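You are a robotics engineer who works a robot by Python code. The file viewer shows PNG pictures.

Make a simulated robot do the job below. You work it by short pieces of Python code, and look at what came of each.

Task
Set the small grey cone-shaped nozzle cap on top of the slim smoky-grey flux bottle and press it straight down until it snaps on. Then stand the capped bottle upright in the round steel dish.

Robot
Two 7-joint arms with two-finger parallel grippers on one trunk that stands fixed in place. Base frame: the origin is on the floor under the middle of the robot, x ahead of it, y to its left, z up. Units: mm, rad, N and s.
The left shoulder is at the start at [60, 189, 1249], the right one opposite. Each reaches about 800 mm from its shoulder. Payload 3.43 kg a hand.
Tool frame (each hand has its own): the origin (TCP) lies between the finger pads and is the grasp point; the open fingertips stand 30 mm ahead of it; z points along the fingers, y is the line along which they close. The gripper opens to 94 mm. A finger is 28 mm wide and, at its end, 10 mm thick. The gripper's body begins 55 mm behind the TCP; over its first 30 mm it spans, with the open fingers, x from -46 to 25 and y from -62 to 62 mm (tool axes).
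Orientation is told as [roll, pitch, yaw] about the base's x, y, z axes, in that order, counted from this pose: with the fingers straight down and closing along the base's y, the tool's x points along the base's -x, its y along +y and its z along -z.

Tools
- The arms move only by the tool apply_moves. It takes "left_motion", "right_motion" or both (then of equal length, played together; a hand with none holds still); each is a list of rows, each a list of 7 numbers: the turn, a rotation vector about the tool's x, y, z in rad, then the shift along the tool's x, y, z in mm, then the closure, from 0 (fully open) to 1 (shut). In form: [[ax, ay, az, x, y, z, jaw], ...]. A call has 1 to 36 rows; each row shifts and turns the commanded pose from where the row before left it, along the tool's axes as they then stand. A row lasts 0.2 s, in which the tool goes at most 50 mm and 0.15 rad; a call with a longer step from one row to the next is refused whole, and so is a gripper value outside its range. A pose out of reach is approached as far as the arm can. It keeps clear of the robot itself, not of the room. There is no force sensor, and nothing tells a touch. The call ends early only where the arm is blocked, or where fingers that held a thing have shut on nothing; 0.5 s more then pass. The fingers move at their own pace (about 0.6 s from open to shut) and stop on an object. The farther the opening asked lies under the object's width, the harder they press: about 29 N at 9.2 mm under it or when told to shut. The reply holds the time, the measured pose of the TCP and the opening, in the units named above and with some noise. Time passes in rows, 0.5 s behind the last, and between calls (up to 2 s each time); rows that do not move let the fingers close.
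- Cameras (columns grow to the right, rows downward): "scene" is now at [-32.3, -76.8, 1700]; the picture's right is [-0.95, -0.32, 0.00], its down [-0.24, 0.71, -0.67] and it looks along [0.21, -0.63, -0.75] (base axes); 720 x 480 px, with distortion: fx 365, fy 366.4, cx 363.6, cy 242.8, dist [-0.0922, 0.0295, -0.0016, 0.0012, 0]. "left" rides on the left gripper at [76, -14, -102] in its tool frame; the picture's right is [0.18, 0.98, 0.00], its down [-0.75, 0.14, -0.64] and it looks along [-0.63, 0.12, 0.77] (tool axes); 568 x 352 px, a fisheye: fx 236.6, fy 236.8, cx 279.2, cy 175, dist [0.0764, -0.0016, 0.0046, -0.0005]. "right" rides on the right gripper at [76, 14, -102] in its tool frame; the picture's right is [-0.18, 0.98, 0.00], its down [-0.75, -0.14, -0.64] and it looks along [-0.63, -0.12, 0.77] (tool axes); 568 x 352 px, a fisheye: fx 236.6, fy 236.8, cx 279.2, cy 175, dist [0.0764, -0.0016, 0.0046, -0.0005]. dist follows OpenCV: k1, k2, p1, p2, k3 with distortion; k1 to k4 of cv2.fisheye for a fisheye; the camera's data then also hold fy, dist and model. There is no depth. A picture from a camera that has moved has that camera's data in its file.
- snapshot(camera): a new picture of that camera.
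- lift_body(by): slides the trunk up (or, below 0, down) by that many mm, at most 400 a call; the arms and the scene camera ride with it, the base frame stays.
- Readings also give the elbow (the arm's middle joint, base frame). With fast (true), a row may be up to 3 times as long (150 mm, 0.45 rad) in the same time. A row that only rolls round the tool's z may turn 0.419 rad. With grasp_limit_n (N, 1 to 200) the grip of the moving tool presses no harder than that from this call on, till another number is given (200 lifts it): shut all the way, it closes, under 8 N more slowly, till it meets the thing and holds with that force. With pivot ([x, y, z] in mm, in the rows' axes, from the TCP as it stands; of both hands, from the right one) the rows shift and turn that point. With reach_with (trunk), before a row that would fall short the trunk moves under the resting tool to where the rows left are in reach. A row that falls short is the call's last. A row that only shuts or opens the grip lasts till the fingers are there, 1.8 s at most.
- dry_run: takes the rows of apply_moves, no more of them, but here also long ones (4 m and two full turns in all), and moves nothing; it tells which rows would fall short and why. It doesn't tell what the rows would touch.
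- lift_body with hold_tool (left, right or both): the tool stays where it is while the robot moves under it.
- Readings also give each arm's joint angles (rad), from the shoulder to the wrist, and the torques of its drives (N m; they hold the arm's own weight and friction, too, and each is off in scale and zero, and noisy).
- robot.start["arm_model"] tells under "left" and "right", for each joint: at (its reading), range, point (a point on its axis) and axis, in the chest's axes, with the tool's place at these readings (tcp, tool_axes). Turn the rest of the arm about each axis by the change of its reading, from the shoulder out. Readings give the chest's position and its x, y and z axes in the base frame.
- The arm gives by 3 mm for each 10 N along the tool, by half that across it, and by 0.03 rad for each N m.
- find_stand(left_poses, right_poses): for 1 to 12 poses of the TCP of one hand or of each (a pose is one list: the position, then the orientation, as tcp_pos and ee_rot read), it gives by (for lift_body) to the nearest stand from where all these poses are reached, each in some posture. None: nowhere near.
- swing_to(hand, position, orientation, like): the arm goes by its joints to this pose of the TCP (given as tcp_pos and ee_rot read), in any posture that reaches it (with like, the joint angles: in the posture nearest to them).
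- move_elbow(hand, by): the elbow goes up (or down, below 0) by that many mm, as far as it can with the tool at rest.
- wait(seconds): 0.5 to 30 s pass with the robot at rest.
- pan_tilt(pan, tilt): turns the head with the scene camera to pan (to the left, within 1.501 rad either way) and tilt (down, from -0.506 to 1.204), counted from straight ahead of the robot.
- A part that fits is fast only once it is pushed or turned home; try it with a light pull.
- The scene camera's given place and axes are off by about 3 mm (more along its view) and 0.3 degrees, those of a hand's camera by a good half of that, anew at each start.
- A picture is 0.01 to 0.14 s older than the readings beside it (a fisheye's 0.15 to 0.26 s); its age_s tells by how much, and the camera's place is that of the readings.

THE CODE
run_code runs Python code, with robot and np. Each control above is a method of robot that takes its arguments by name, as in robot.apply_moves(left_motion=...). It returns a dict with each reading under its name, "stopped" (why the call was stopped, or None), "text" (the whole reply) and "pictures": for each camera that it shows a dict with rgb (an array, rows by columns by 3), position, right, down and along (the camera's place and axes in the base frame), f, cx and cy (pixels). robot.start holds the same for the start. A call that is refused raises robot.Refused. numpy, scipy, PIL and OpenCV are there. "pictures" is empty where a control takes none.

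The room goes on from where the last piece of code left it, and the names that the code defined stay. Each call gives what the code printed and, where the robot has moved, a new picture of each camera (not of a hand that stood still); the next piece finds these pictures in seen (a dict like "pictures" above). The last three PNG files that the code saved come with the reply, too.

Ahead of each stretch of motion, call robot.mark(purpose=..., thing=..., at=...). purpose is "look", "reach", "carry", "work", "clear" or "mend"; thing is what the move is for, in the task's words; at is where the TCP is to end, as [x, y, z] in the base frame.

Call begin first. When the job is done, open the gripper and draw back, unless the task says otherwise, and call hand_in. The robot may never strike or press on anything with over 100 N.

Request:
begin()

```text
The code runs in /workdir/runs/start0.
clock: 0.0
left_tcp_pos: [412.1, -39.2, 1049.4]
left_ee_rot: [0.001, 0.002, 0.0]
left_grip_width: 94.2
left_joint angles: [-0.574, 0.569, 0.323, 1.623, 0.0, 0.625, 0.574]
left_joint torques: [-0.27, -10.86, -6.69, -3.24, 0.04, 0.03, -0.1]
left_elbow: [252.9, 61.0, 1456.9]
right_tcp_pos: [384.8, -411.0, 1096.3]
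right_ee_rot: [0.003, 0.002, 0.0]
right_grip_width: 93.8
right_joint angles: [0.599, 0.243, 0.628, 1.524, 0.0, 0.747, -0.599]
right_joint torques: [-0.38, -7.67, -9.71, -5.11, -0.08, -0.11, 0.02]
right_elbow: [207.7, -289.2, 1479.6]
trunk travel left (down, up): [-821.0, 169.0]
chest position: [2.4, -1.2, 1247.8]
chest axes: [[1.0, 0.0, -0.0015], [0.0, 1.0, 0.0013], [0.0015, -0.0013, 1.0]]
head pan, tilt: [-1.246, 0.84]
at 0 s; pictures: scene, right, left
```

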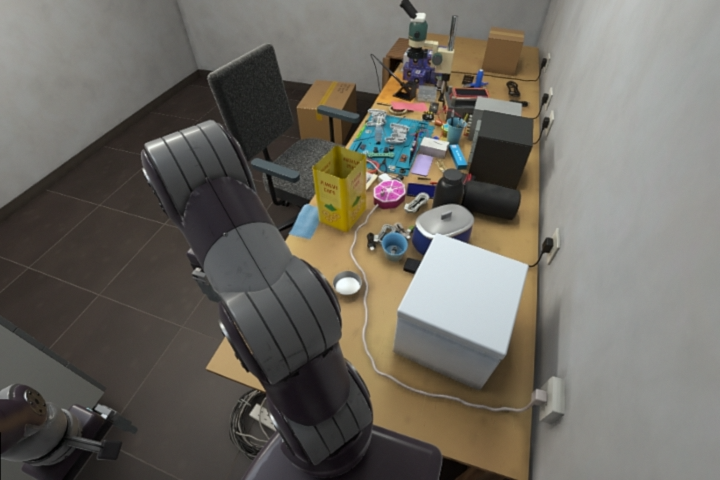

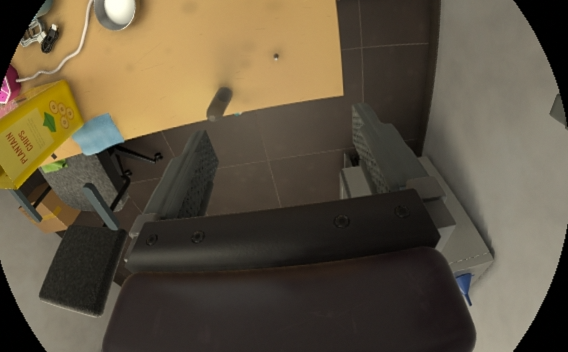

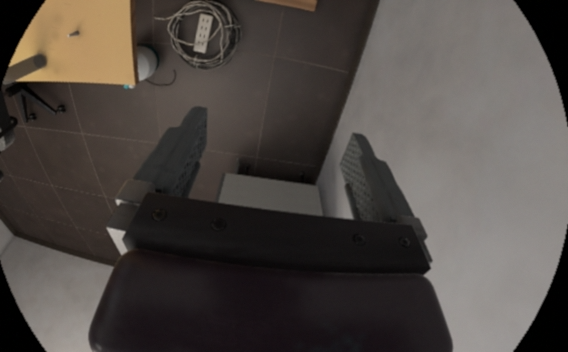

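```python
import json, os
from PIL import Image
s=robot.start
print(s.keys())
for k,v in s.items():
    if k not in('pictures','text'): print(k,v)
for k,p in s['pictures'].items():
    print(k,{a:(b if a!='rgb' else b.shape) for a,b in p.items()})
    Image.fromarray(p['rgb']).resize((p['rgb'].shape[1]*2,p['rgb'].shape[0]*2),Image.LANCZOS).save(k+'0.png')
print(os.listdir('.'))
```

```text
dict_keys(['stopped', 'text', 'clock', 'left_tcp_pos', 'left_ee_rot', 'left_grip_width', 'left_joint angles', 'left_joint torques', 'left_elbow', 'right_tcp_pos', 'right_ee_rot', 'right_grip_width', 'right_joint angles', 'right_joint torques', 'right_elbow', 'trunk travel left (down, up)', 'chest position', 'chest axes', 'head pan, tilt', 'pictures', 'arm_model'])
stopped None
clock 0.0
left_tcp_pos [412.1, -39.2, 1049.4]
left_ee_rot [0.001, 0.002, 0.0]
left_grip_width 94.2
left_joint angles [-0.574, 0.569, 0.323, 1.623, 0.0, 0.625, 0.574]
left_joint torques [-0.27, -10.86, -6.69, -3.24, 0.04, 0.03, -0.1]
left_elbow [252.9, 61.0, 1456.9]
right_tcp_pos [384.8, -411.0, 1096.3]
right_ee_rot [0.003, 0.002, 0.0]
right_grip_width 93.8
right_joint angles [0.599, 0.243, 0.628, 1.524, 0.0, 0.747, -0.599]
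right_joint torques [-0.38, -7.67, -9.71, -5.11, -0.08, -0.11, 0.02]
right_elbow [207.7, -289.2, 1479.6]
trunk travel left (down, up) [-821.0, 169.0]
chest position [2.4, -1.2, 1247.8]
chest axes [[1.0, 0.0, -0.0015], [0.0, 1.0, 0.0013], [0.0015, -0.0013, 1.0]]
head pan, tilt [-1.246, 0.84]
arm_model {'left': {'at': [-0.57439, 0.56933, 0.32254, 1.62385, 0.0, 0.62535, 0.57439], 'range': [[-2.25147, 2.25147], [-0.31416, 2.70526], [-0.45379, 1.65806], [0.03491, 2.56563], [-2.86234, 2.86234], [-2.00713, 0.95993], [-3.00197, 3.00197]], 'point': [[58.3, 190.3, -99.8], [58.2, 190.5, 0.2], [129.8, 144.2, 134.1], [251.7, 65.3, 207.1], [318.0, 22.4, 157.4], [408.6, -36.3, 8.6], [408.8, -36.4, -61.4]], 'axis': [[-0.0015, 0.0013, 1.0], [0.5433, 0.8395, -0.0003], [0.5433, 0.8395, -0.0003], [0.5433, 0.8395, -0.0003], [-0.493, 0.3193, 0.8093], [0.5433, 0.8395, -0.0003], [-0.002, 0.0016, 1.0]], 'slides': [False, False, False, False, False, False, False], 'tcp': [409.0, -36.7, -196.4], 'tool_axes': [[-1.0, 0.0, -0.002], [0.0, 1.0, -0.0016], [0.002, -0.0016, -1.0]]}, 'right': {'at': [0.59865, 0.24173, 0.62779, 1.5242, -0.00017, 0.74718, -0.59847], 'range': [[-2.25147, 2.25147], [-0.31416, 2.70526], [-0.45379, 1.65806], [0.03491, 2.56563], [-2.86234, 2.86234], [-2.00713, 0.95993], [-3.00197, 3.00197]], 'point': [[58.3, -187.3, -99.3], [58.2, -187.2, 0.7], [89.3, -208.4, 155.0], [207.9, -289.3, 231.2], [277.6, -336.8, 191.4], [381.1, -407.5, 56.8], [381.3, -407.6, -13.2]], 'axis': [[0.0015, -0.0013, -1.0], [0.5635, 0.8261, -0.0003], [0.5635, 0.8261, -0.0003], [0.5635, 0.8261, -0.0003], [0.5628, -0.3841, -0.7319], [0.5634, 0.8262, -0.0003], [0.0019, -0.0017, -1.0]], 'slides': [False, False, False, False, False, False, False], 'tcp': [381.5, -407.8, -148.2], 'tool_axes': [[-1.0, 0.0, -0.0019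], [0.0, 1.0, -0.0017], [0.0019, -0.0017, -1.0]]}}
scene {'position': array([ -32.3,  -76.8, 1700. ]), 'right': array([-0.9475, -0.3196,  0.001 ]), 'down': array([-0.2389,  0.7062, -0.6664]), 'along': array([ 0.2123, -0.6317, -0.7456]), 'f': 365.0, 'cx': 363.6, 'cy': 242.8, 'fy': 366.4, 'dist': array([-0.0922,  0.0295, -0.0016,  0.0012,  0.    ]), 'model': 'radial', 'age_s': 0.092, 'rgb': (480, 720, 3)}
right {'position': array([ 308.8, -396. , 1200.5]), 'right': array([1.852e-01, 9.827e-01, 3.000e-04]), 'down': array([ 0.7537, -0.1423,  0.6417]), 'along': array([ 0.6306, -0.1186, -0.767 ]), 'f': 236.6, 'cx': 279.2, 'cy': 175.0, 'fy': 236.8, 'dist': array([ 0.0764, -0.0016,  0.0046, -0.0005]), 'model': 'fisheye', 'age_s': 0.21, 'rgb': (352, 568, 3)}
left {'position': array([ 336.4,  -53.7, 1152.9]), 'right': array([-0.1832,  0.9831,  0.0029]), 'down': array([0.7543, 0.1386, 0.6417]), 'along': array([ 0.6305,  0.1198, -0.7669]), 'f': 236.6, 'cx': 279.2, 'cy': 175.0, 'fy': 236.8, 'dist': array([ 0.0764, -0.0016,  0.0046, -0.0005]), 'model': 'fisheye', 'age_s': 0.195, 'rgb': (352, 568, 3)}
['now.json', '.link', 'left0.png', '.new', '.mark', '.shown', 'right0.png', 'scene0.png', 'printed.txt', 'pics']
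at 0 s; pictures: scene0.png, right0.png, left0.png
```

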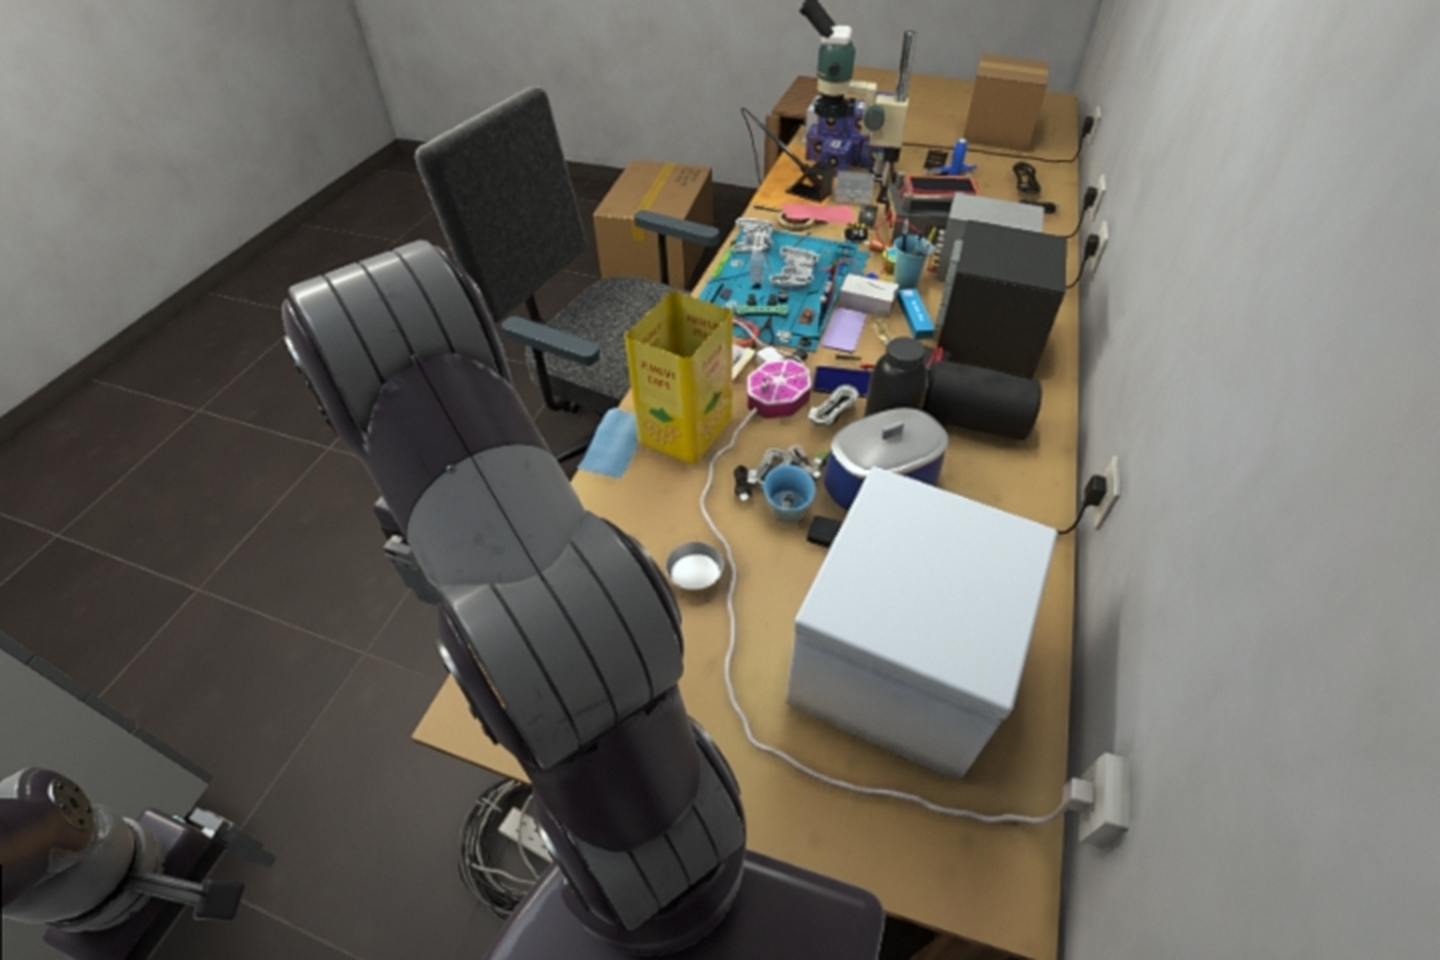

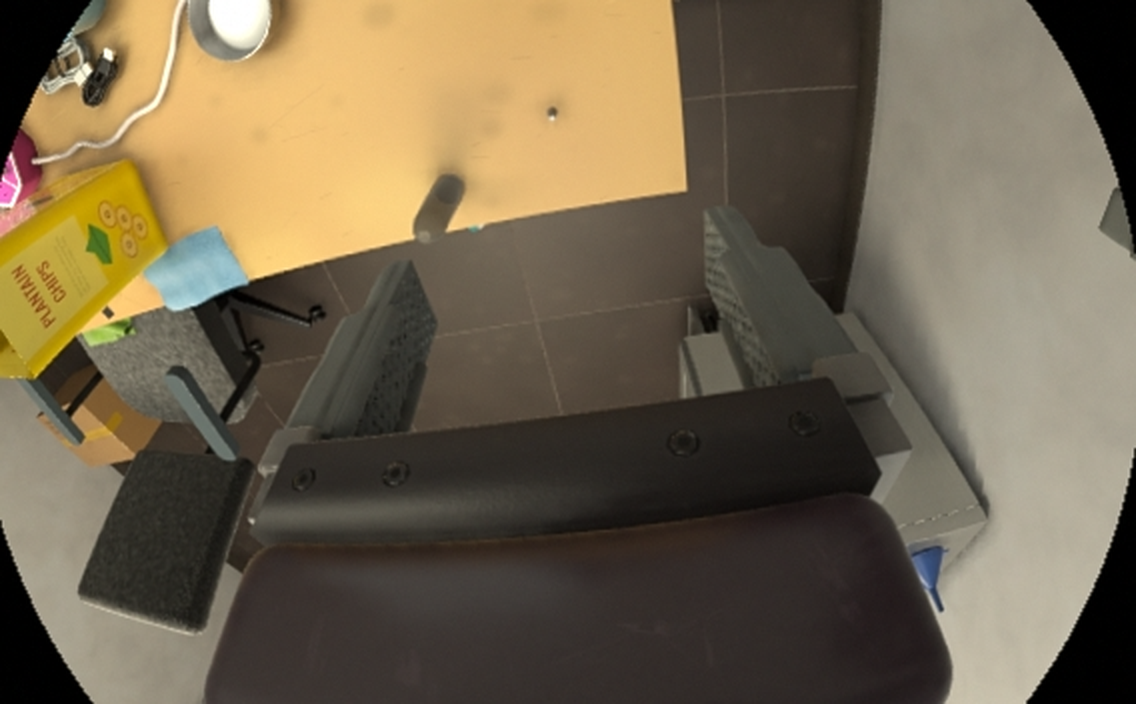

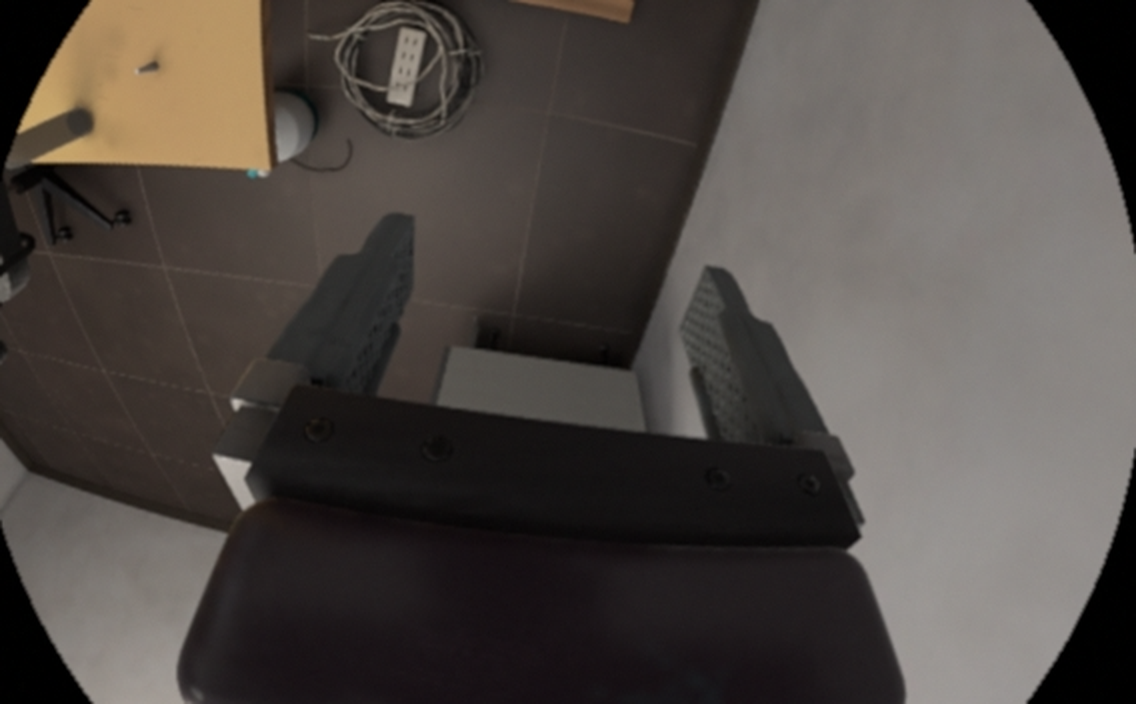

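```python
import cv2
from scipy.spatial.transform import Rotation as Rot
from PIL import ImageDraw
def Kmat(p): return np.array([[p['f'],0,p['cx']],[0,p.get('fy',p['f']),p['cy']],[0,0,1.]])
def camR(p):
    R=np.stack([p['right'],p['down'],p['along']],1).astype(float)
    u,_,vt=np.linalg.svd(R); return u@vt
def ray(p,u,v):
    pts=np.array([[[u,v]]],float)
    if p['model']=='fisheye': n=cv2.fisheye.undistortPoints(pts,Kmat(p),np.array(p['dist'],float))[0,0]
    else: n=cv2.undistortPointsIter(pts,Kmat(p),np.array(p['dist'],float),None,None,(3,100,1e-9))[0,0]
    d=camR(p)@np.array([n[0],n[1],1.]); return np.array(p['position'],float),d/np.linalg.norm(d)
def proj(p,P):
    P=np.atleast_2d(np.array(P,float)); c=(P-p['position'])@camR(p)
    if p['model']=='fisheye':
        r=np.hypot(c[:,0],c[:,1]); th=np.arctan2(r,c[:,2]); k=p['dist']
        td=th*(1+k[0]*th**2+k[1]*th**4+k[2]*th**6+k[3]*th**8)
        s=td/np.maximum(r,1e-9)
        return np.stack([p['f']*c[:,0]*s+p['cx'],p['fy']*c[:,1]*s+p['cy']],1)
    return cv2.projectPoints(c,np.zeros(3),np.zeros(3),Kmat(p),np.array(p['dist'],float))[0][:,0]
def onz(p,u,v,z):
    o,d=ray(p,u,v); return o+d*(z-o[2])/d[2]
def tri(obs):
    A=np.zeros((3,3));b=np.zeros(3);rs=[]
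    for p,u,v in obs:
        o,d=ray(p,u,v);M=np.eye(3)-np.outer(d,d);A+=M;b+=M@o;rs.append((o,M))
    X=np.linalg.solve(A,b); return X,[round(float(np.linalg.norm(M@(X-o))),2) for o,M in rs]
def zoom(p,u,v,w=40,h=None,k=10,name='z.png',marks=(),gain=1.0,grid=True):
    h=h or w
    im=Image.fromarray(np.clip(p['rgb'].astype(float)*gain,0,255).astype(np.uint8))
    u0=int(u-w);v0=int(v-h)
    c=im.crop((u0,v0,u0+2*w,v0+2*h)).resize((2*w*k,2*h*k),Image.BICUBIC)
    d=ImageDraw.Draw(c)
    st=10 if k>=6 else 20
    if grid:
      for a in range((u0//st+1)*st,u0+2*w,st):
        x=(a-u0+.5)*k; d.line([x,0,x,8],fill=(255,0,0)); d.text((x+2,8),str(a),fill=(255,0,0))
      for a in range((v0//st+1)*st,v0+2*h,st):
        y=(a-v0+.5)*k; d.line([0,y,8,y],fill=(255,0,0)); d.text((10,y-5),str(a),fill=(255,0,0))
    for m in marks:
        x=(m[0]-u0+.5)*k;y=(m[1]-v0+.5)*k; d.ellipse([x-1.5,y-1.5,x+1.5,y+1.5],fill=(0,255,0) if len(m)<3 else m[2])
    if name: c.save(name)
    return c
P0=s['pictures']
zoom(P0['right'],245,85,55,45,k=10,name='a.png')
zoom(P0['left'],50,55,50,40,k=10,name='b.png')
zoom(P0['scene'],345,285,40,30,k=10,name='c.png')
print('corner',tri([(P0['right'],343,95),(P0['left'],135,84),(P0['scene'],206,368.5)]))
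print('cap',tri([(P0['right'],276,56),(P0['left'],77,32.5)]))
print('bottle base',tri([(P0['right'],225,94),(P0['left'],40,61)]))
```

```text
corner (array([ 499.6056887 , -302.74962528,  746.97165961]), [2.98, 4.04, 6.44])
cap (array([ 401.22427459, -419.12988372,  745.15503381]), [1.24, 1.24])
bottle base (array([ 454.08552271, -533.62883752,  748.67636982]), [1.66, 1.66])
at 0 s; pictures: a.png, b.png, c.png
```

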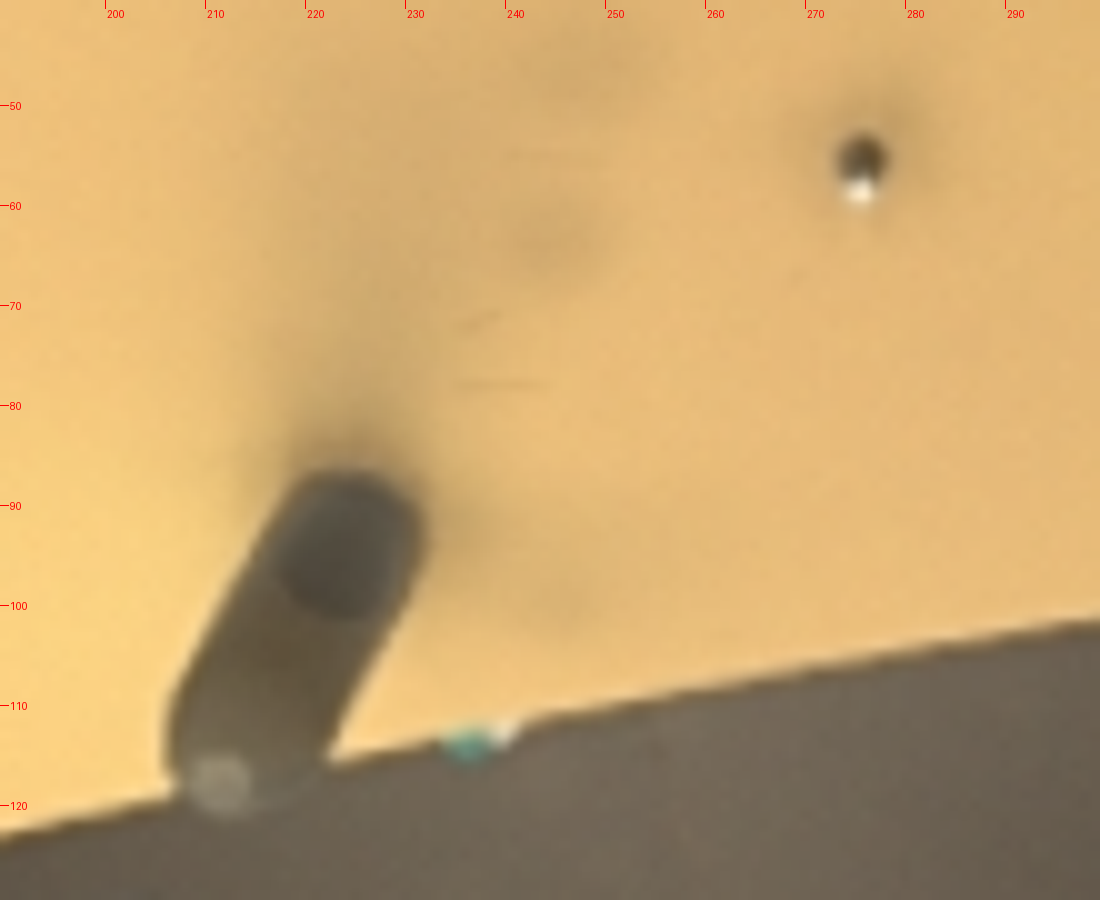

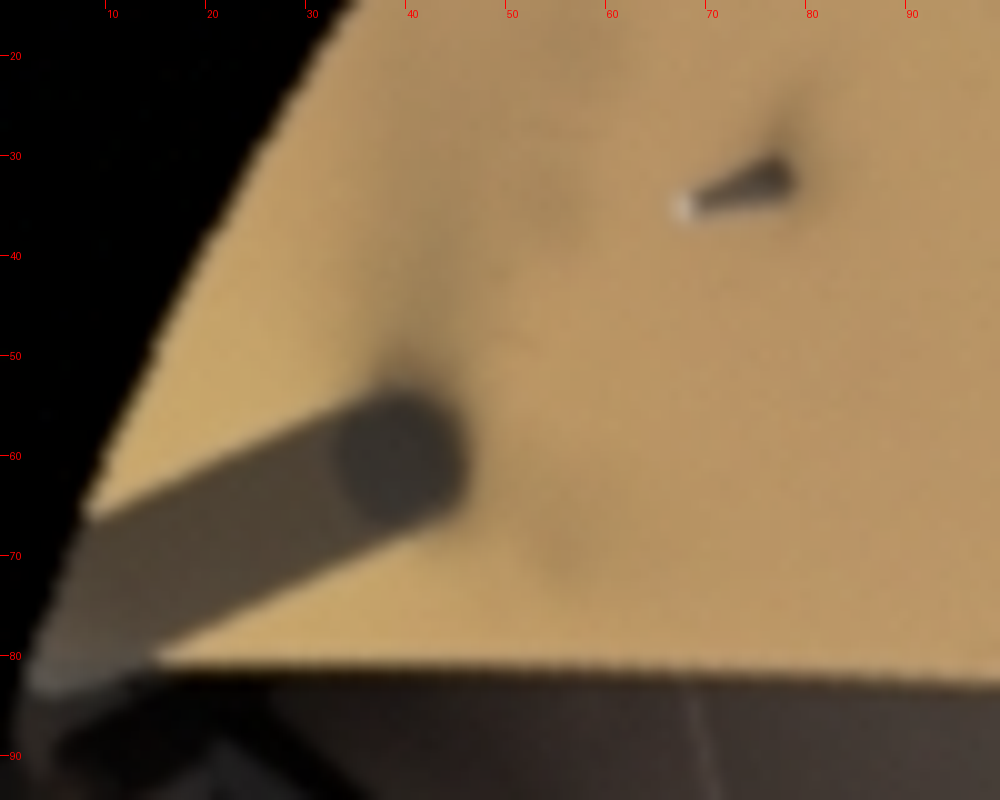

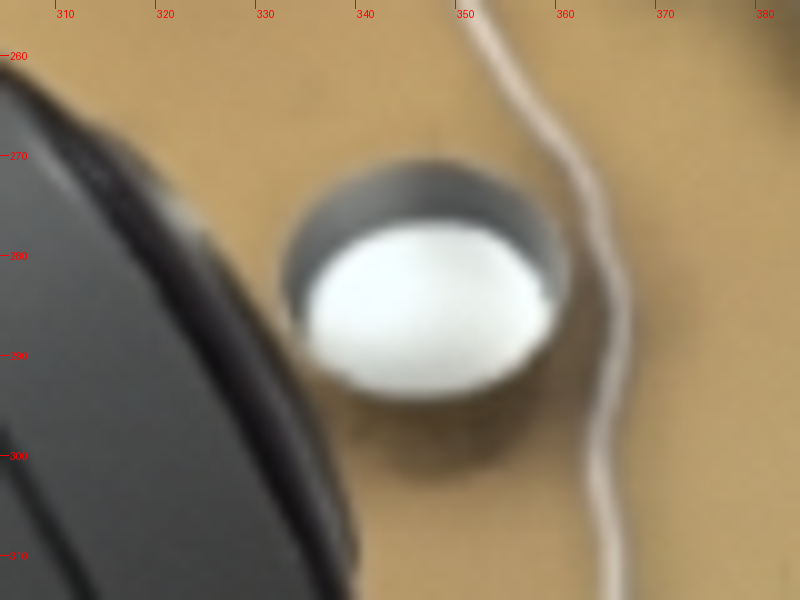

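```python
R_,L_,S_=P0['right'],P0['left'],P0['scene']
print('cap base',tri([(R_,275.7,55.3),(L_,77,32.2)]))
print('cap tip',tri([(R_,275.5,58.6),(L_,68,35.1)]))
print('bot base',tri([(R_,224.5,94),(L_,39.5,60.2)]))
for z in (830,840,850,860,870,880): print(z,onz(R_,211.5,117.8,z),onz(R_,214.5,113,z))
print('bot diam',onz(R_,217,92,748),onz(R_,232,96,748))
print('cap diam',onz(R_,273.2,55.3,748),onz(R_,278.2,55.3,748))
print('dish',onz(S_,347,282.3,780),onz(S_,347,282.3,770),onz(S_,347.4,287.3,750),onz(S_,332.5,282.3,775),onz(S_,361.5,282.3,775))
print(tri([(S_,347,282.3),(R_,115,8)]))
zoom(R_,115,25,40,25,k=10,name='a.png')
for nm,(u,v) in dict(box1=(394,352),box2=(481,388),chips1=(347,231),chips2=(320,222),cord=(365,290),cup=(394,255),tc=(206,368.5),tc2=(440,456)).items(): print(nm,onz(S_,u,v,748))
```

```text
cap base (array([ 400.34291073, -419.47014869,  744.57479602]), [1.65, 1.65])
cap tip (array([ 400.94498057, -419.66265769,  769.50111081]), [1.4, 1.4])
bot base (array([ 452.95510644, -534.41893606,  749.09036208]), [0.93, 0.93])
830 [ 463.21265929 -545.61303529  830.        ] [ 455.61269826 -537.26043303  830.        ]
840 [ 459.04497617 -541.57489668  840.        ] [ 451.6501423  -533.44773578  840.        ]
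850 [ 454.87729306 -537.53675808  850.        ] [ 447.68758634 -529.63503853  850.        ]
860 [ 450.70960995 -533.49861947  860.        ] [ 443.72503039 -525.82234128  860.        ]
870 [ 446.54192684 -529.46048087  870.        ] [ 439.76247443 -522.00964404  870.        ]
880 [ 442.37424373 -525.42234226  880.        ] [ 435.79991847 -518.19694679  880.        ]
bot diam [ 444.67324516 -548.365036    748.        ] [ 459.8904929  -520.90371796  748.        ]
cap diam [ 397.11464168 -423.72047299  748.        ] [ 398.85154237 -414.69477765  748.        ]
dish [ 226.13946974 -685.39331814  780.        ] [ 228.94859441 -692.0084629   770.        ] [ 226.67634795 -687.5597628   750.        ] [ 270.21249873 -674.17169323  775.        ] [ 184.9051194  -703.16669216  775.        ]
(array([ 227.60554718, -683.83890851,  771.81915892]), [5.81, 5.81])
box1 [  28.88565384 -525.50085018  748.        ]
box2 [-216.48157723 -498.39888241  748.        ]
chips1 [ 313.58586182 -918.05436975  748.        ]
chips2 [ 424.02479745 -928.97917623  748.        ]
cord [ 171.27640833 -696.98546576  748.        ]
cup [ 123.17011874 -863.99109797  748.        ]
tc [ 500.47678784 -309.10519451  748.        ]
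tc2 [-145.74375312 -304.80081198  748.        ]
at 0 s; pictures: a.png
```

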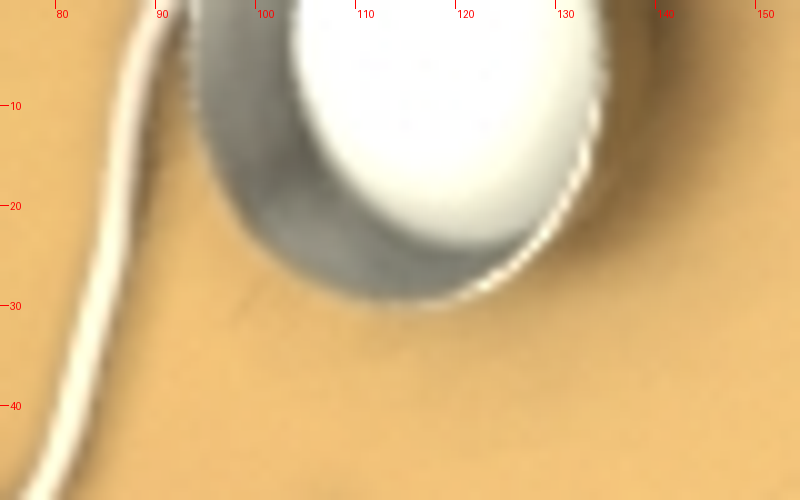

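```python
print(robot.find_stand(right_poses=[[400,-419,780,0,0,0],[453,-534,900,0,0,0],[453,-534,825,0,0,0],[227,-685,825,0,0,0],[227,-685,930,0,0,0]])['text'])
def T(d): return [-d[0],d[1],-d[2]]
pts=np.array([[384.8,-411,1096.3],[400,-419,780],[400,-419,910],[453,-534,910],[453,-534,825],[453,-534,890],[227,-685,890],[227,-685,825],[227,-685,950]])
print(robot.dry_run(right_motion=[[0,0,0]+T(d)+[0] for d in np.diff(pts,axis=0).tolist()])['text'])
for i in range(4):
    r=robot.snapshot(camera='right'); p=r['pictures']['right']; print(p['position'],p['along'],p['right'],r.get('clock'),r.get('right_tcp_pos'))
print(r['text'], r.keys())
```

```text
by: -100.0
every row is in reach
[ 308.8 -396.  1200.5] [ 0.6306 -0.1186 -0.767 ] [1.852e-01 9.827e-01 3.000e-04] None None
[ 308.8 -396.  1200.5] [ 0.6306 -0.1186 -0.767 ] [1.852e-01 9.827e-01 3.000e-04] None None
[ 308.8 -396.  1200.5] [ 0.6306 -0.1186 -0.767 ] [1.852e-01 9.827e-01 3.000e-04] None None
[ 308.8 -396.  1200.5] [ 0.6306 -0.1186 -0.767 ] [1.852e-01 9.827e-01 3.000e-04] None None
taken dict_keys(['stopped', 'text', 'taken', 'pictures'])
at 0 s; pictures: scene
```

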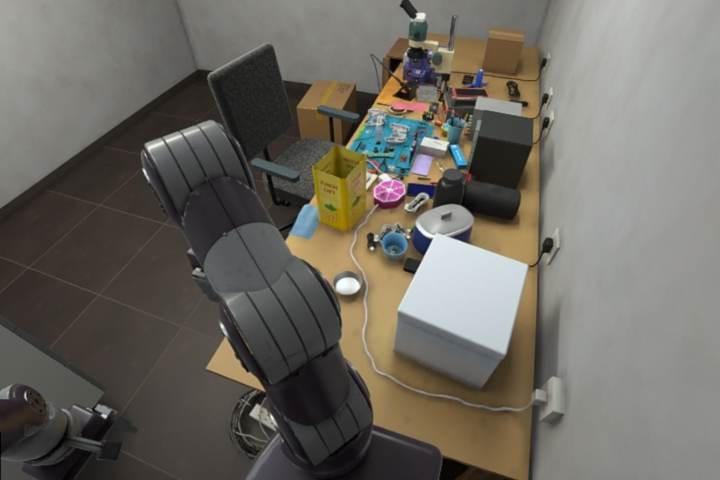

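```python
def avg(cam='right',n=8):
    ps=[robot.snapshot(camera=cam)['pictures'][cam] for _ in range(n)]
    p=dict(ps[-1]); p['rgb']=np.mean([q['rgb'].astype(float) for q in ps],0); return p
V=[avg()]; VL=[avg('left')]; VS=[avg('scene')]; RD=[s]
robot.mark(purpose='reach',thing='nozzle cap',at=[400,-419,782])
r=robot.lift_body(by=-100); print(r['text'])
V.append(avg()); VL.append(avg('left')); VS.append(avg('scene')); RD.append(r)
print(V[-1]['position'],V[-1]['along'],V[-1]['right'])
```

```text
clock: 1.8
left_tcp_pos: [411.7, -39.9, 950.3]
left_ee_rot: [0.001, 0.002, 0.0]
left_grip_width: 94.2
left_joint angles: [-0.574, 0.571, 0.326, 1.62, 0.0, 0.627, 0.576]
left_joint torques: [-0.46, -10.58, -6.85, -3.11, 0.03, 0.01, 0.01]
left_elbow: [252.9, 64.0, 1358.2]
right_tcp_pos: [383.6, -410.4, 997.5]
right_ee_rot: [0.003, 0.002, 0.0]
right_grip_width: 93.8
right_joint angles: [0.599, 0.243, 0.632, 1.522, 0.0, 0.747, -0.6]
right_joint torques: [-0.51, -7.38, -9.5, -5.41, -0.11, -0.15, 0.07]
right_elbow: [209.1, -292.3, 1376.3]
trunk travel left (down, up): [-721.0, 269.0]
chest position: [1.1, -1.4, 1149.0]
chest axes: [[1.0, 0.0, -0.0012], [0.0, 1.0, 0.0012], [0.0012, -0.0012, 1.0]]
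head pan, tilt: [-1.246, 0.84]
[ 308.1 -396.4 1100.9] [ 0.6307 -0.1158 -0.7673] [0.1825 0.9832 0.0016]
at 2 s; pictures: scene, right, left
```

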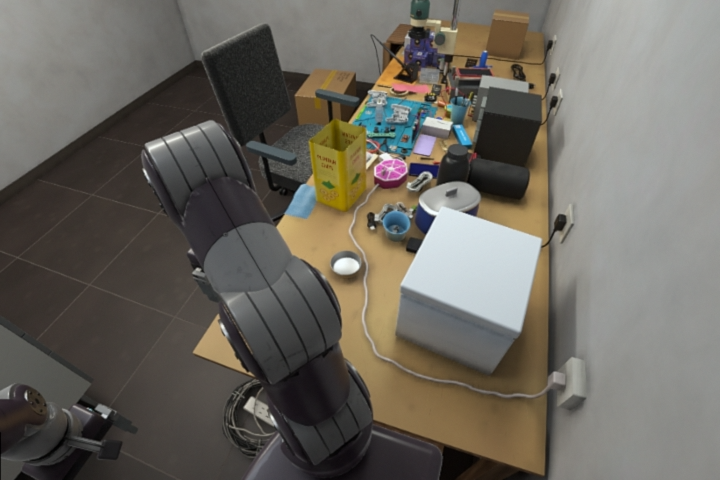

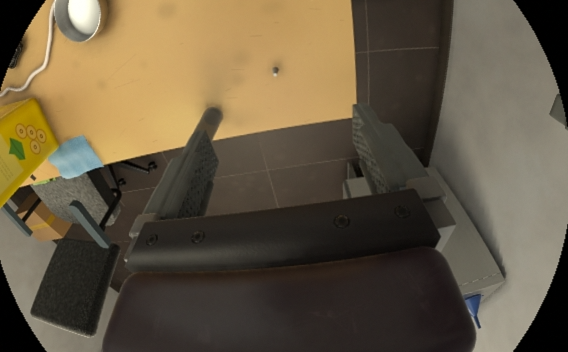

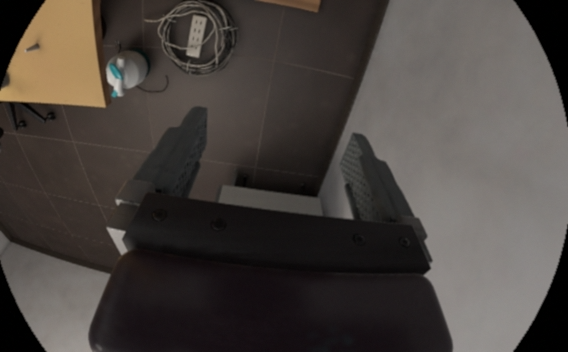

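```python
for z in (950,920,890,860,830,800,780):
    p=dict(V[-1]); p['position']=np.array([400-76,-419+14,z+103.])
    print(z,proj(p,[[453,-534,853],[453,-534,748],[400,-419,748],[400,-419,773]]).round(0).tolist())
zoom(V[1],245,100,55,45,k=10,name='a.png')
zoom(VL[1],40,55,40,40,k=10,name='b.png')
zoom(VL[0],72,34,15,12,k=30,name='c.png')
```

```text
950 [[185.0, 163.0], [208.0, 120.0], [279.0, 67.0], [279.0, 73.0]]
920 [[176.0, 181.0], [202.0, 130.0], [279.0, 74.0], [279.0, 80.0]]
890 [[166.0, 203.0], [196.0, 142.0], [279.0, 81.0], [279.0, 89.0]]
860 [[155.0, 229.0], [189.0, 156.0], [279.0, 91.0], [279.0, 101.0]]
830 [[143.0, 260.0], [181.0, 172.0], [279.0, 103.0], [279.0, 116.0]]
800 [[129.0, 296.0], [172.0, 192.0], [279.0, 119.0], [279.0, 137.0]]
780 [[120.0, 324.0], [165.0, 207.0], [279.0, 133.0], [279.0, 155.0]]
at 2 s; pictures: a.png, b.png, c.png
```

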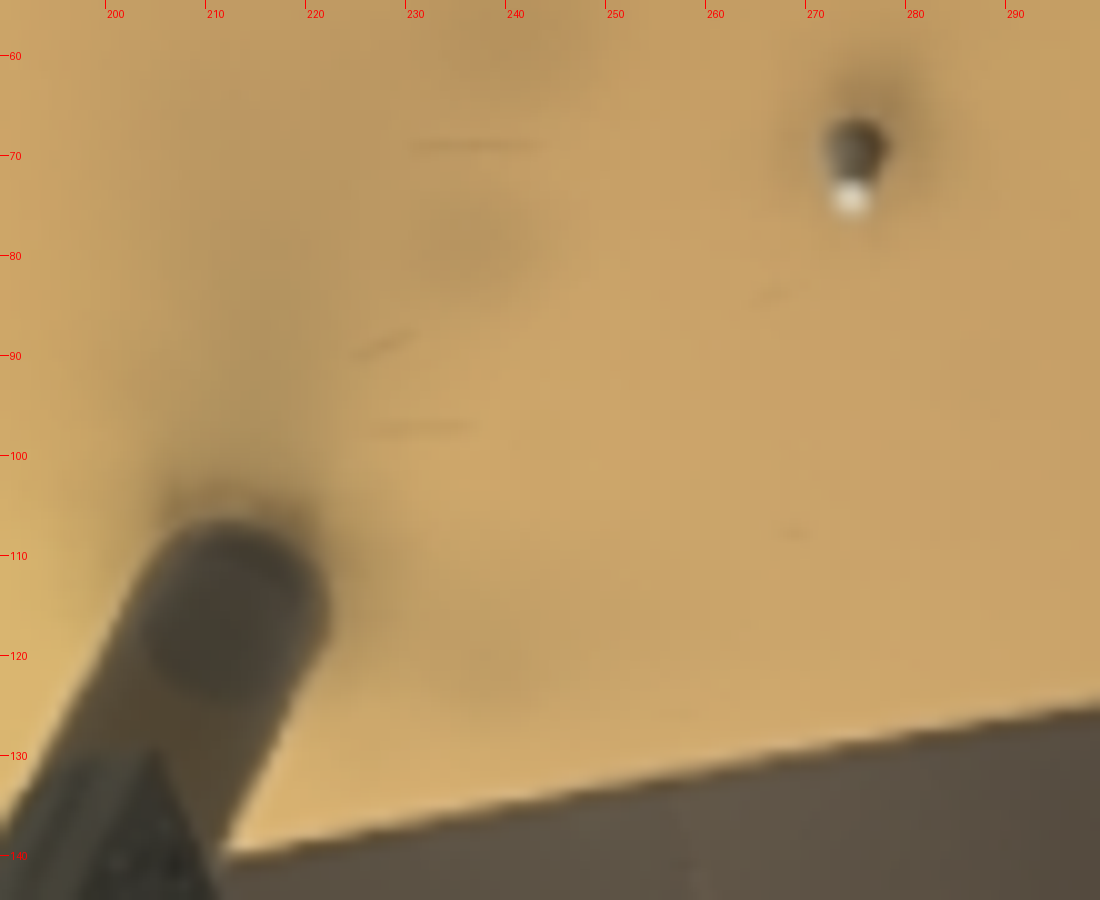

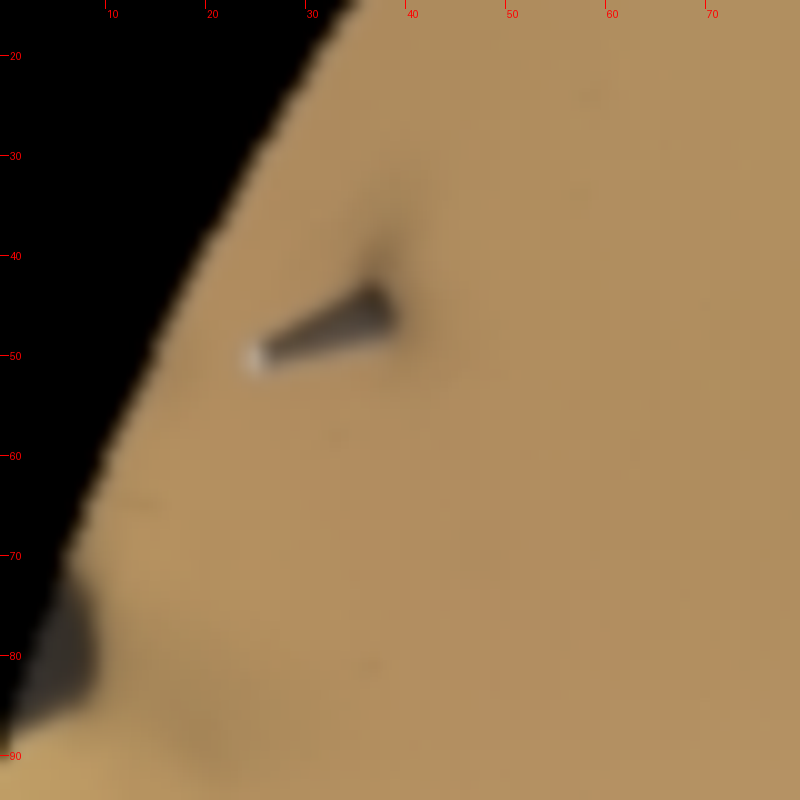

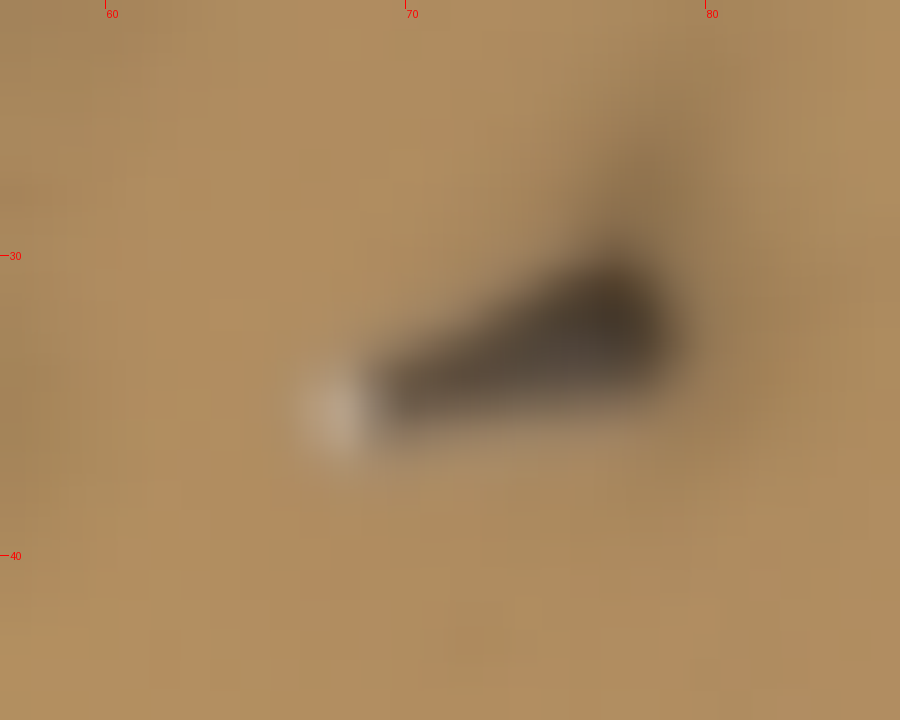

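```python
cmd=np.array([384.2,-410.7,996.9]); jaw=0.0
def go(target,n=None,j=None,speed=30,extra=0,**kw):
    global cmd,jaw
    target=np.array(target,float); d=target-cmd
    n=n or max(1,int(np.ceil(np.linalg.norm(d)/speed)))
    t=np.arange(n+1)/n; f=0.5*t+0.5*(3*t**2-2*t**3)
    j1=jaw if j is None else j
    rows=[[0,0,0]+T((d*(f[i+1]-f[i])).tolist())+[float(jaw+(j1-jaw)*t[i+1])] for i in range(n)]+[[0]*6+[j1]]*extra
    r=robot.apply_moves(right_motion=rows,**kw); cmd=target; jaw=j1
    show(r); return r
def show(r):
    print('stopped',r['stopped'],'t',r['clock'],'cmd',cmd.round(1),'tcp',r['right_tcp_pos'],r['right_ee_rot'],'w',r['right_grip_width'])
    print('  q',r['right_joint angles'],'tau',r['right_joint torques'],'chest',r['chest position'])
def rec(r):
    V.append(avg()); RD.append(r); print('  view',len(V)-1,V[-1]['position'],V[-1]['along'],V[-1]['right'])
r=go([400,-419,900],n=4,j=1-26/94); rec(r)
zoom(V[-1],225,135,90,85,k=6,name='a.png')
```

```text
stopped None t 3.7 cmd [ 400. -419.  900.] tcp [399.5, -418.9, 901.3] [0.001, 0.002, 0.0] w 25.9
  q [0.595, 0.485, 0.696, 1.393, -0.002, 0.565, -0.593] tau [-0.62, -8.78, -9.67, -4.38, -0.09, -0.06, 0.03] chest [1.5, -1.5, 1149.0]
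  view 2 [ 324.1 -404.8 1004.5] [ 0.6303 -0.1174 -0.7674] [1.841e-01 9.830e-01 8.000e-04]
at 4 s; pictures: scene, right, a.png
```

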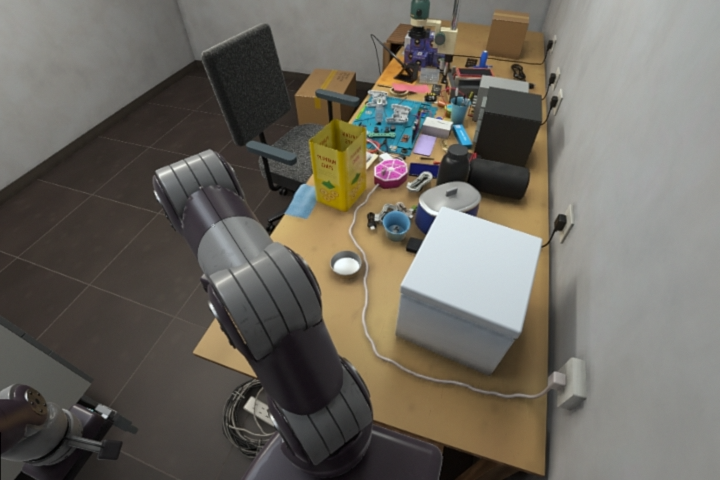

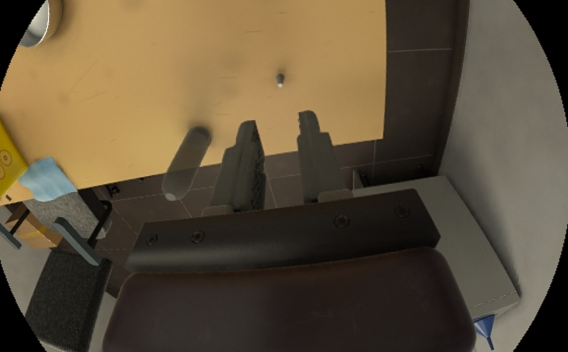

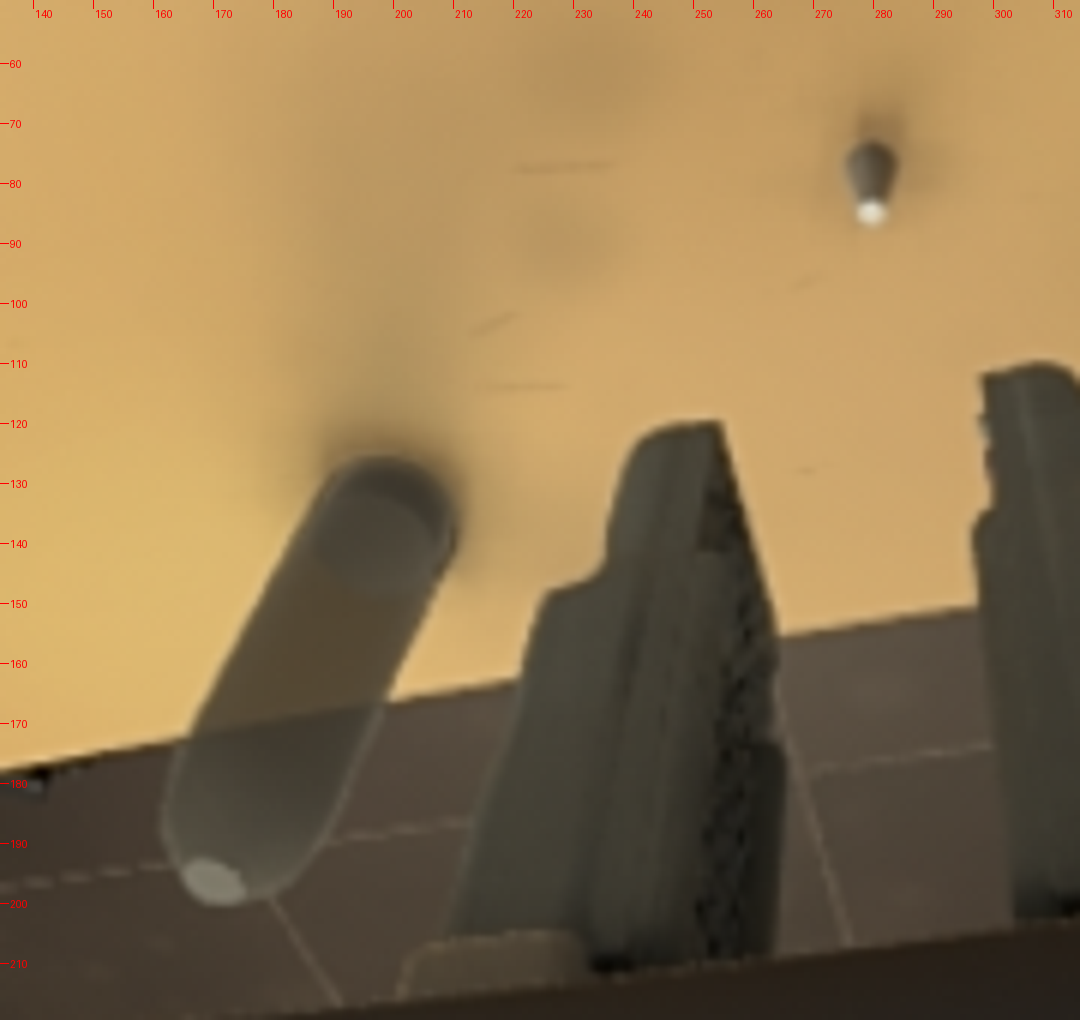

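```python
zoom(V[2],177,187,22,20,k=22,name='a.png',gain=1.8)
def mont(ims,name):
    W=sum(i.width for i in ims);H=max(i.height for i in ims);m=Image.new('RGB',(W,H));x=0
    for i in ims: m.paste(i,(x,0));x+=i.width
    m.save(name)
mont([zoom(V[0],212,117,10,12,k=24,name=None,gain=1.5),zoom(V[2],280,80,10,12,k=24,name=None)],'b.png')
zoom(V[2],280,155,60,55,k=9,name='c.png',gain=2)
print('top',tri([(V[0],211.4,118),(V[2],170.1,196.5)]))
print('cap tip',tri([(V[0],275.5,58.6),(V[1],274.6,74.3),(V[2],279.7,84.9)]),tri([(V[0],275.5,58.6),(V[1],274.6,74.3),(V[2],279.7,84.9),(VL[0],68.1,35.1),(VL[1],24.9,50.3)]))
print('cap base',tri([(V[0],275.7,55.3),(V[1],275.1,69.4),(V[2],279.7,77.3)]),tri([(V[0],275.7,55.3),(V[1],275.1,69.4),(V[2],279.7,77.3),(VL[0],77,32.3),(VL[1],37.1,45.6)]))
print('bot base',tri([(V[0],224.5,94),(V[1],212.9,115.6),(V[2],198.5,137)]))
```

```text
top (array([ 454.01078423, -535.58563461,  854.19257033]), [0.79, 0.79])
cap tip (array([ 397.32404234, -418.5492705 ,  778.99650642]), [0.55, 0.46, 0.71]) (array([ 400.47014836, -419.05138841,  770.88991222]), [1.3, 1.33, 0.73, 1.76, 1.38])
cap base (array([ 395.77413903, -418.06783281,  758.63737642]), [0.6, 0.32, 0.57]) (array([ 400.00640293, -418.7981086 ,  746.04648757]), [1.69, 1.3, 0.69, 1.97, 1.43])
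bot base (array([ 452.07003156, -534.03121862,  748.96455549]), [0.31, 0.39, 0.46])
at 4 s; pictures: a.png, b.png, c.png
```

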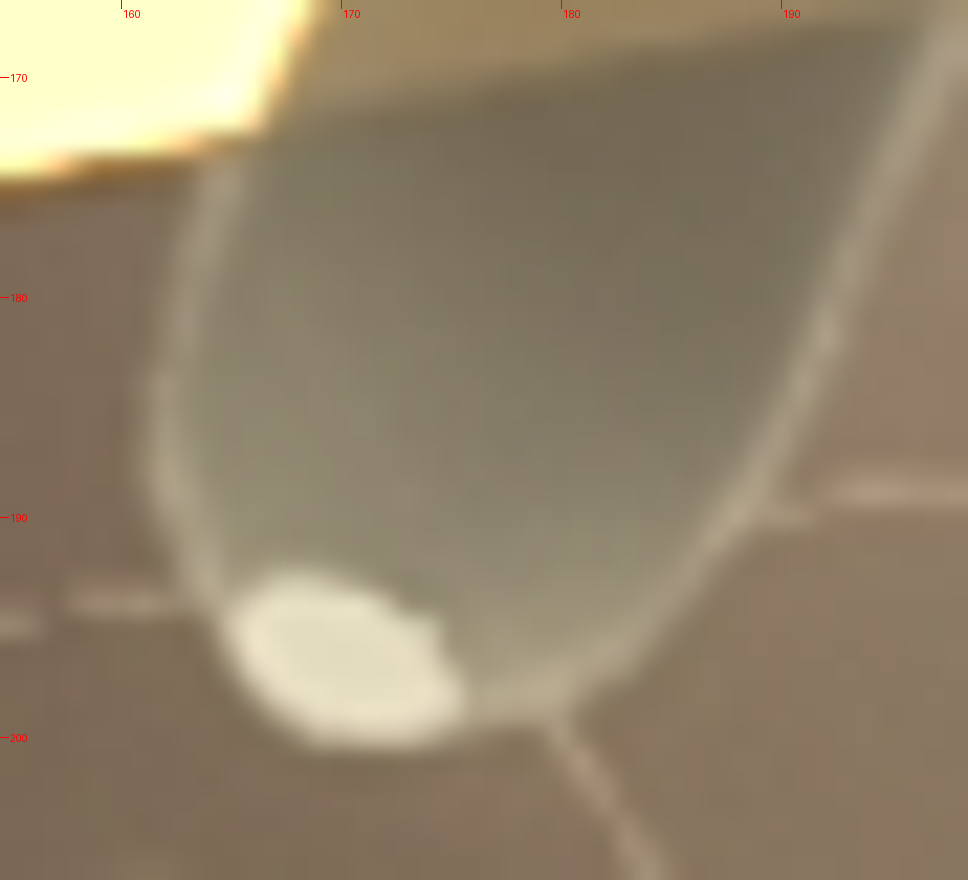

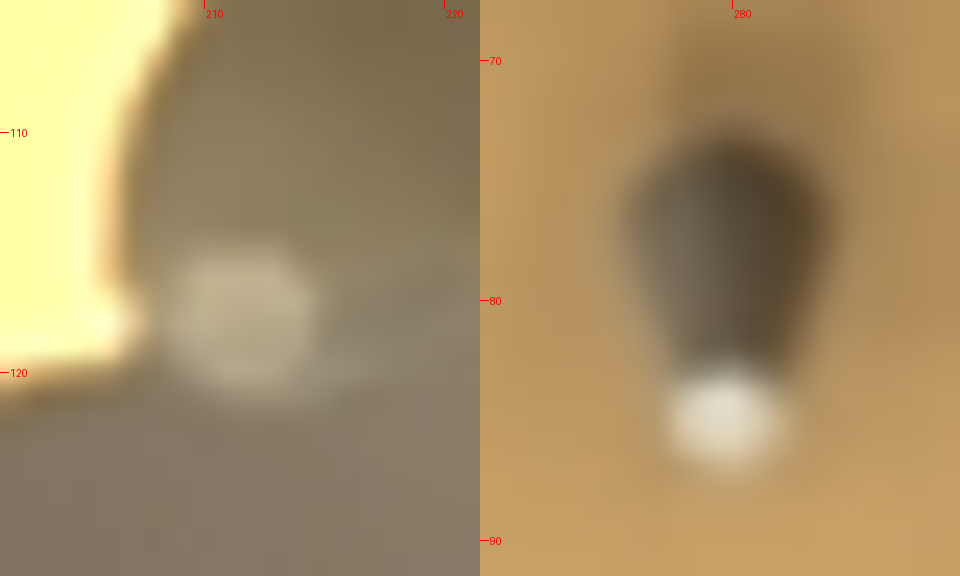

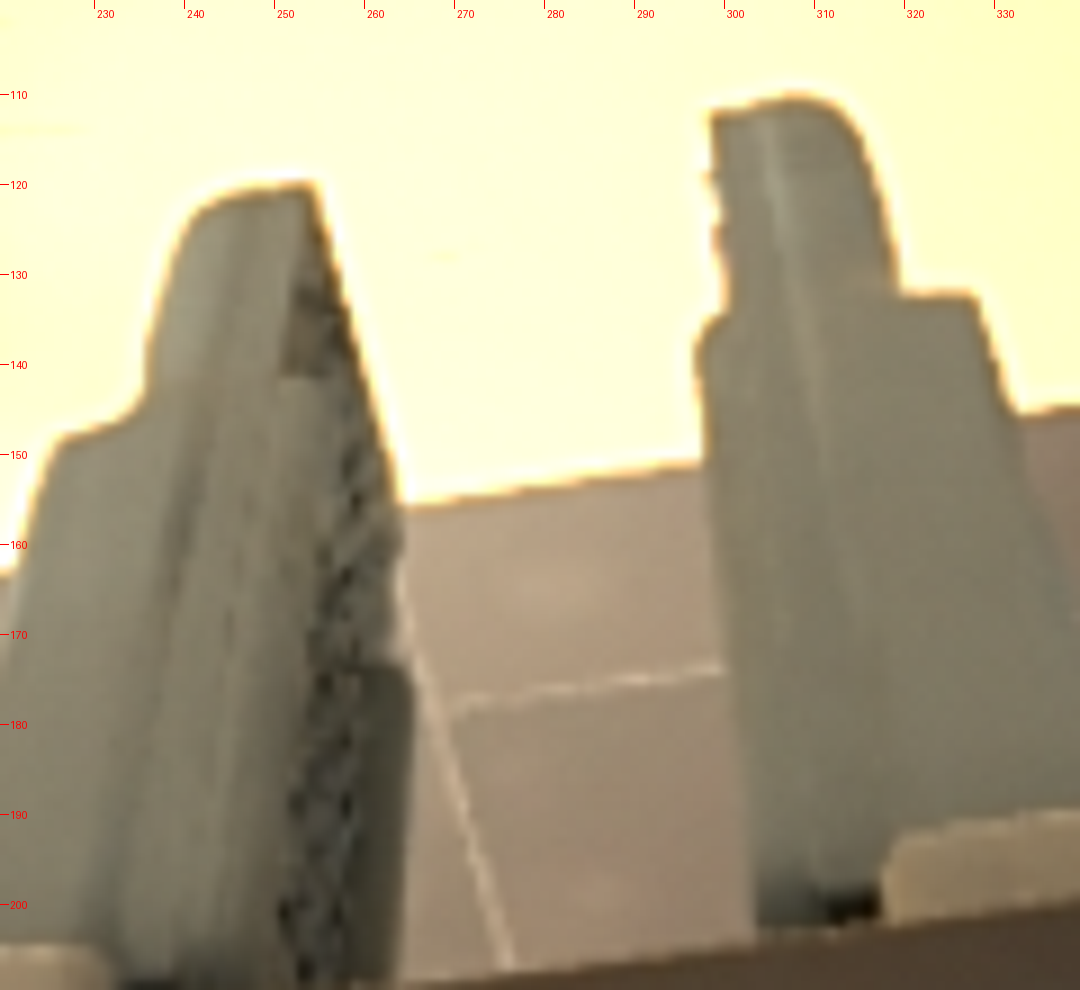

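```python
TC=dict(V[0]); TC['position']=np.array([76,14,-102.])
def Rtool(e): return Rot.from_euler('xyz',e).as_matrix()@np.diag([-1,1,-1.])
for v,r_ in zip(V,RD):
    Rt=Rtool(r_['right_ee_rot']); print((Rt.T@(v['position']-r_['right_tcp_pos'])).round(2),(Rt.T@camR(v)).T.round(4).tolist())
r=go([399.5,-418.5,812],n=3); rec(r)
zoom(V[-1],280,125,45,40,k=12,name='a.png')
```

```text
[  76.21   15.31 -104.  ] [[-0.1852, 0.9827, 0.0023], [-0.7524, -0.1403, -0.6436], [-0.6321, -0.1209, 0.7654]]
[  75.71   14.31 -103.21] [[-0.1825, 0.9832, 0.001], [-0.7529, -0.1391, -0.6432], [-0.6323, -0.1181, 0.7657]]
[  75.61   14.2  -103.03] [[-0.184, 0.9829, -0.0002], [-0.7529, -0.1411, -0.6428], [-0.6319, -0.1182, 0.766]]
stopped None t 4.8 cmd [ 399.5 -418.5  812. ] tcp [399.4, -419.7, 813.6] [0.003, 0.003, 0.0] w 25.9
  q [0.595, 0.719, 0.737, 1.264, -0.002, 0.424, -0.593] tau [-0.54, -9.64, -8.57, -3.14, -0.12, -0.17, 0.03] chest [1.0, -0.9, 1149.6]
  view 3 [ 325.  -403.9  917.7] [ 0.6286 -0.1173 -0.7688] [1.843e-01 9.829e-01 8.000e-04]
at 5 s; pictures: scene, right, a.png
```

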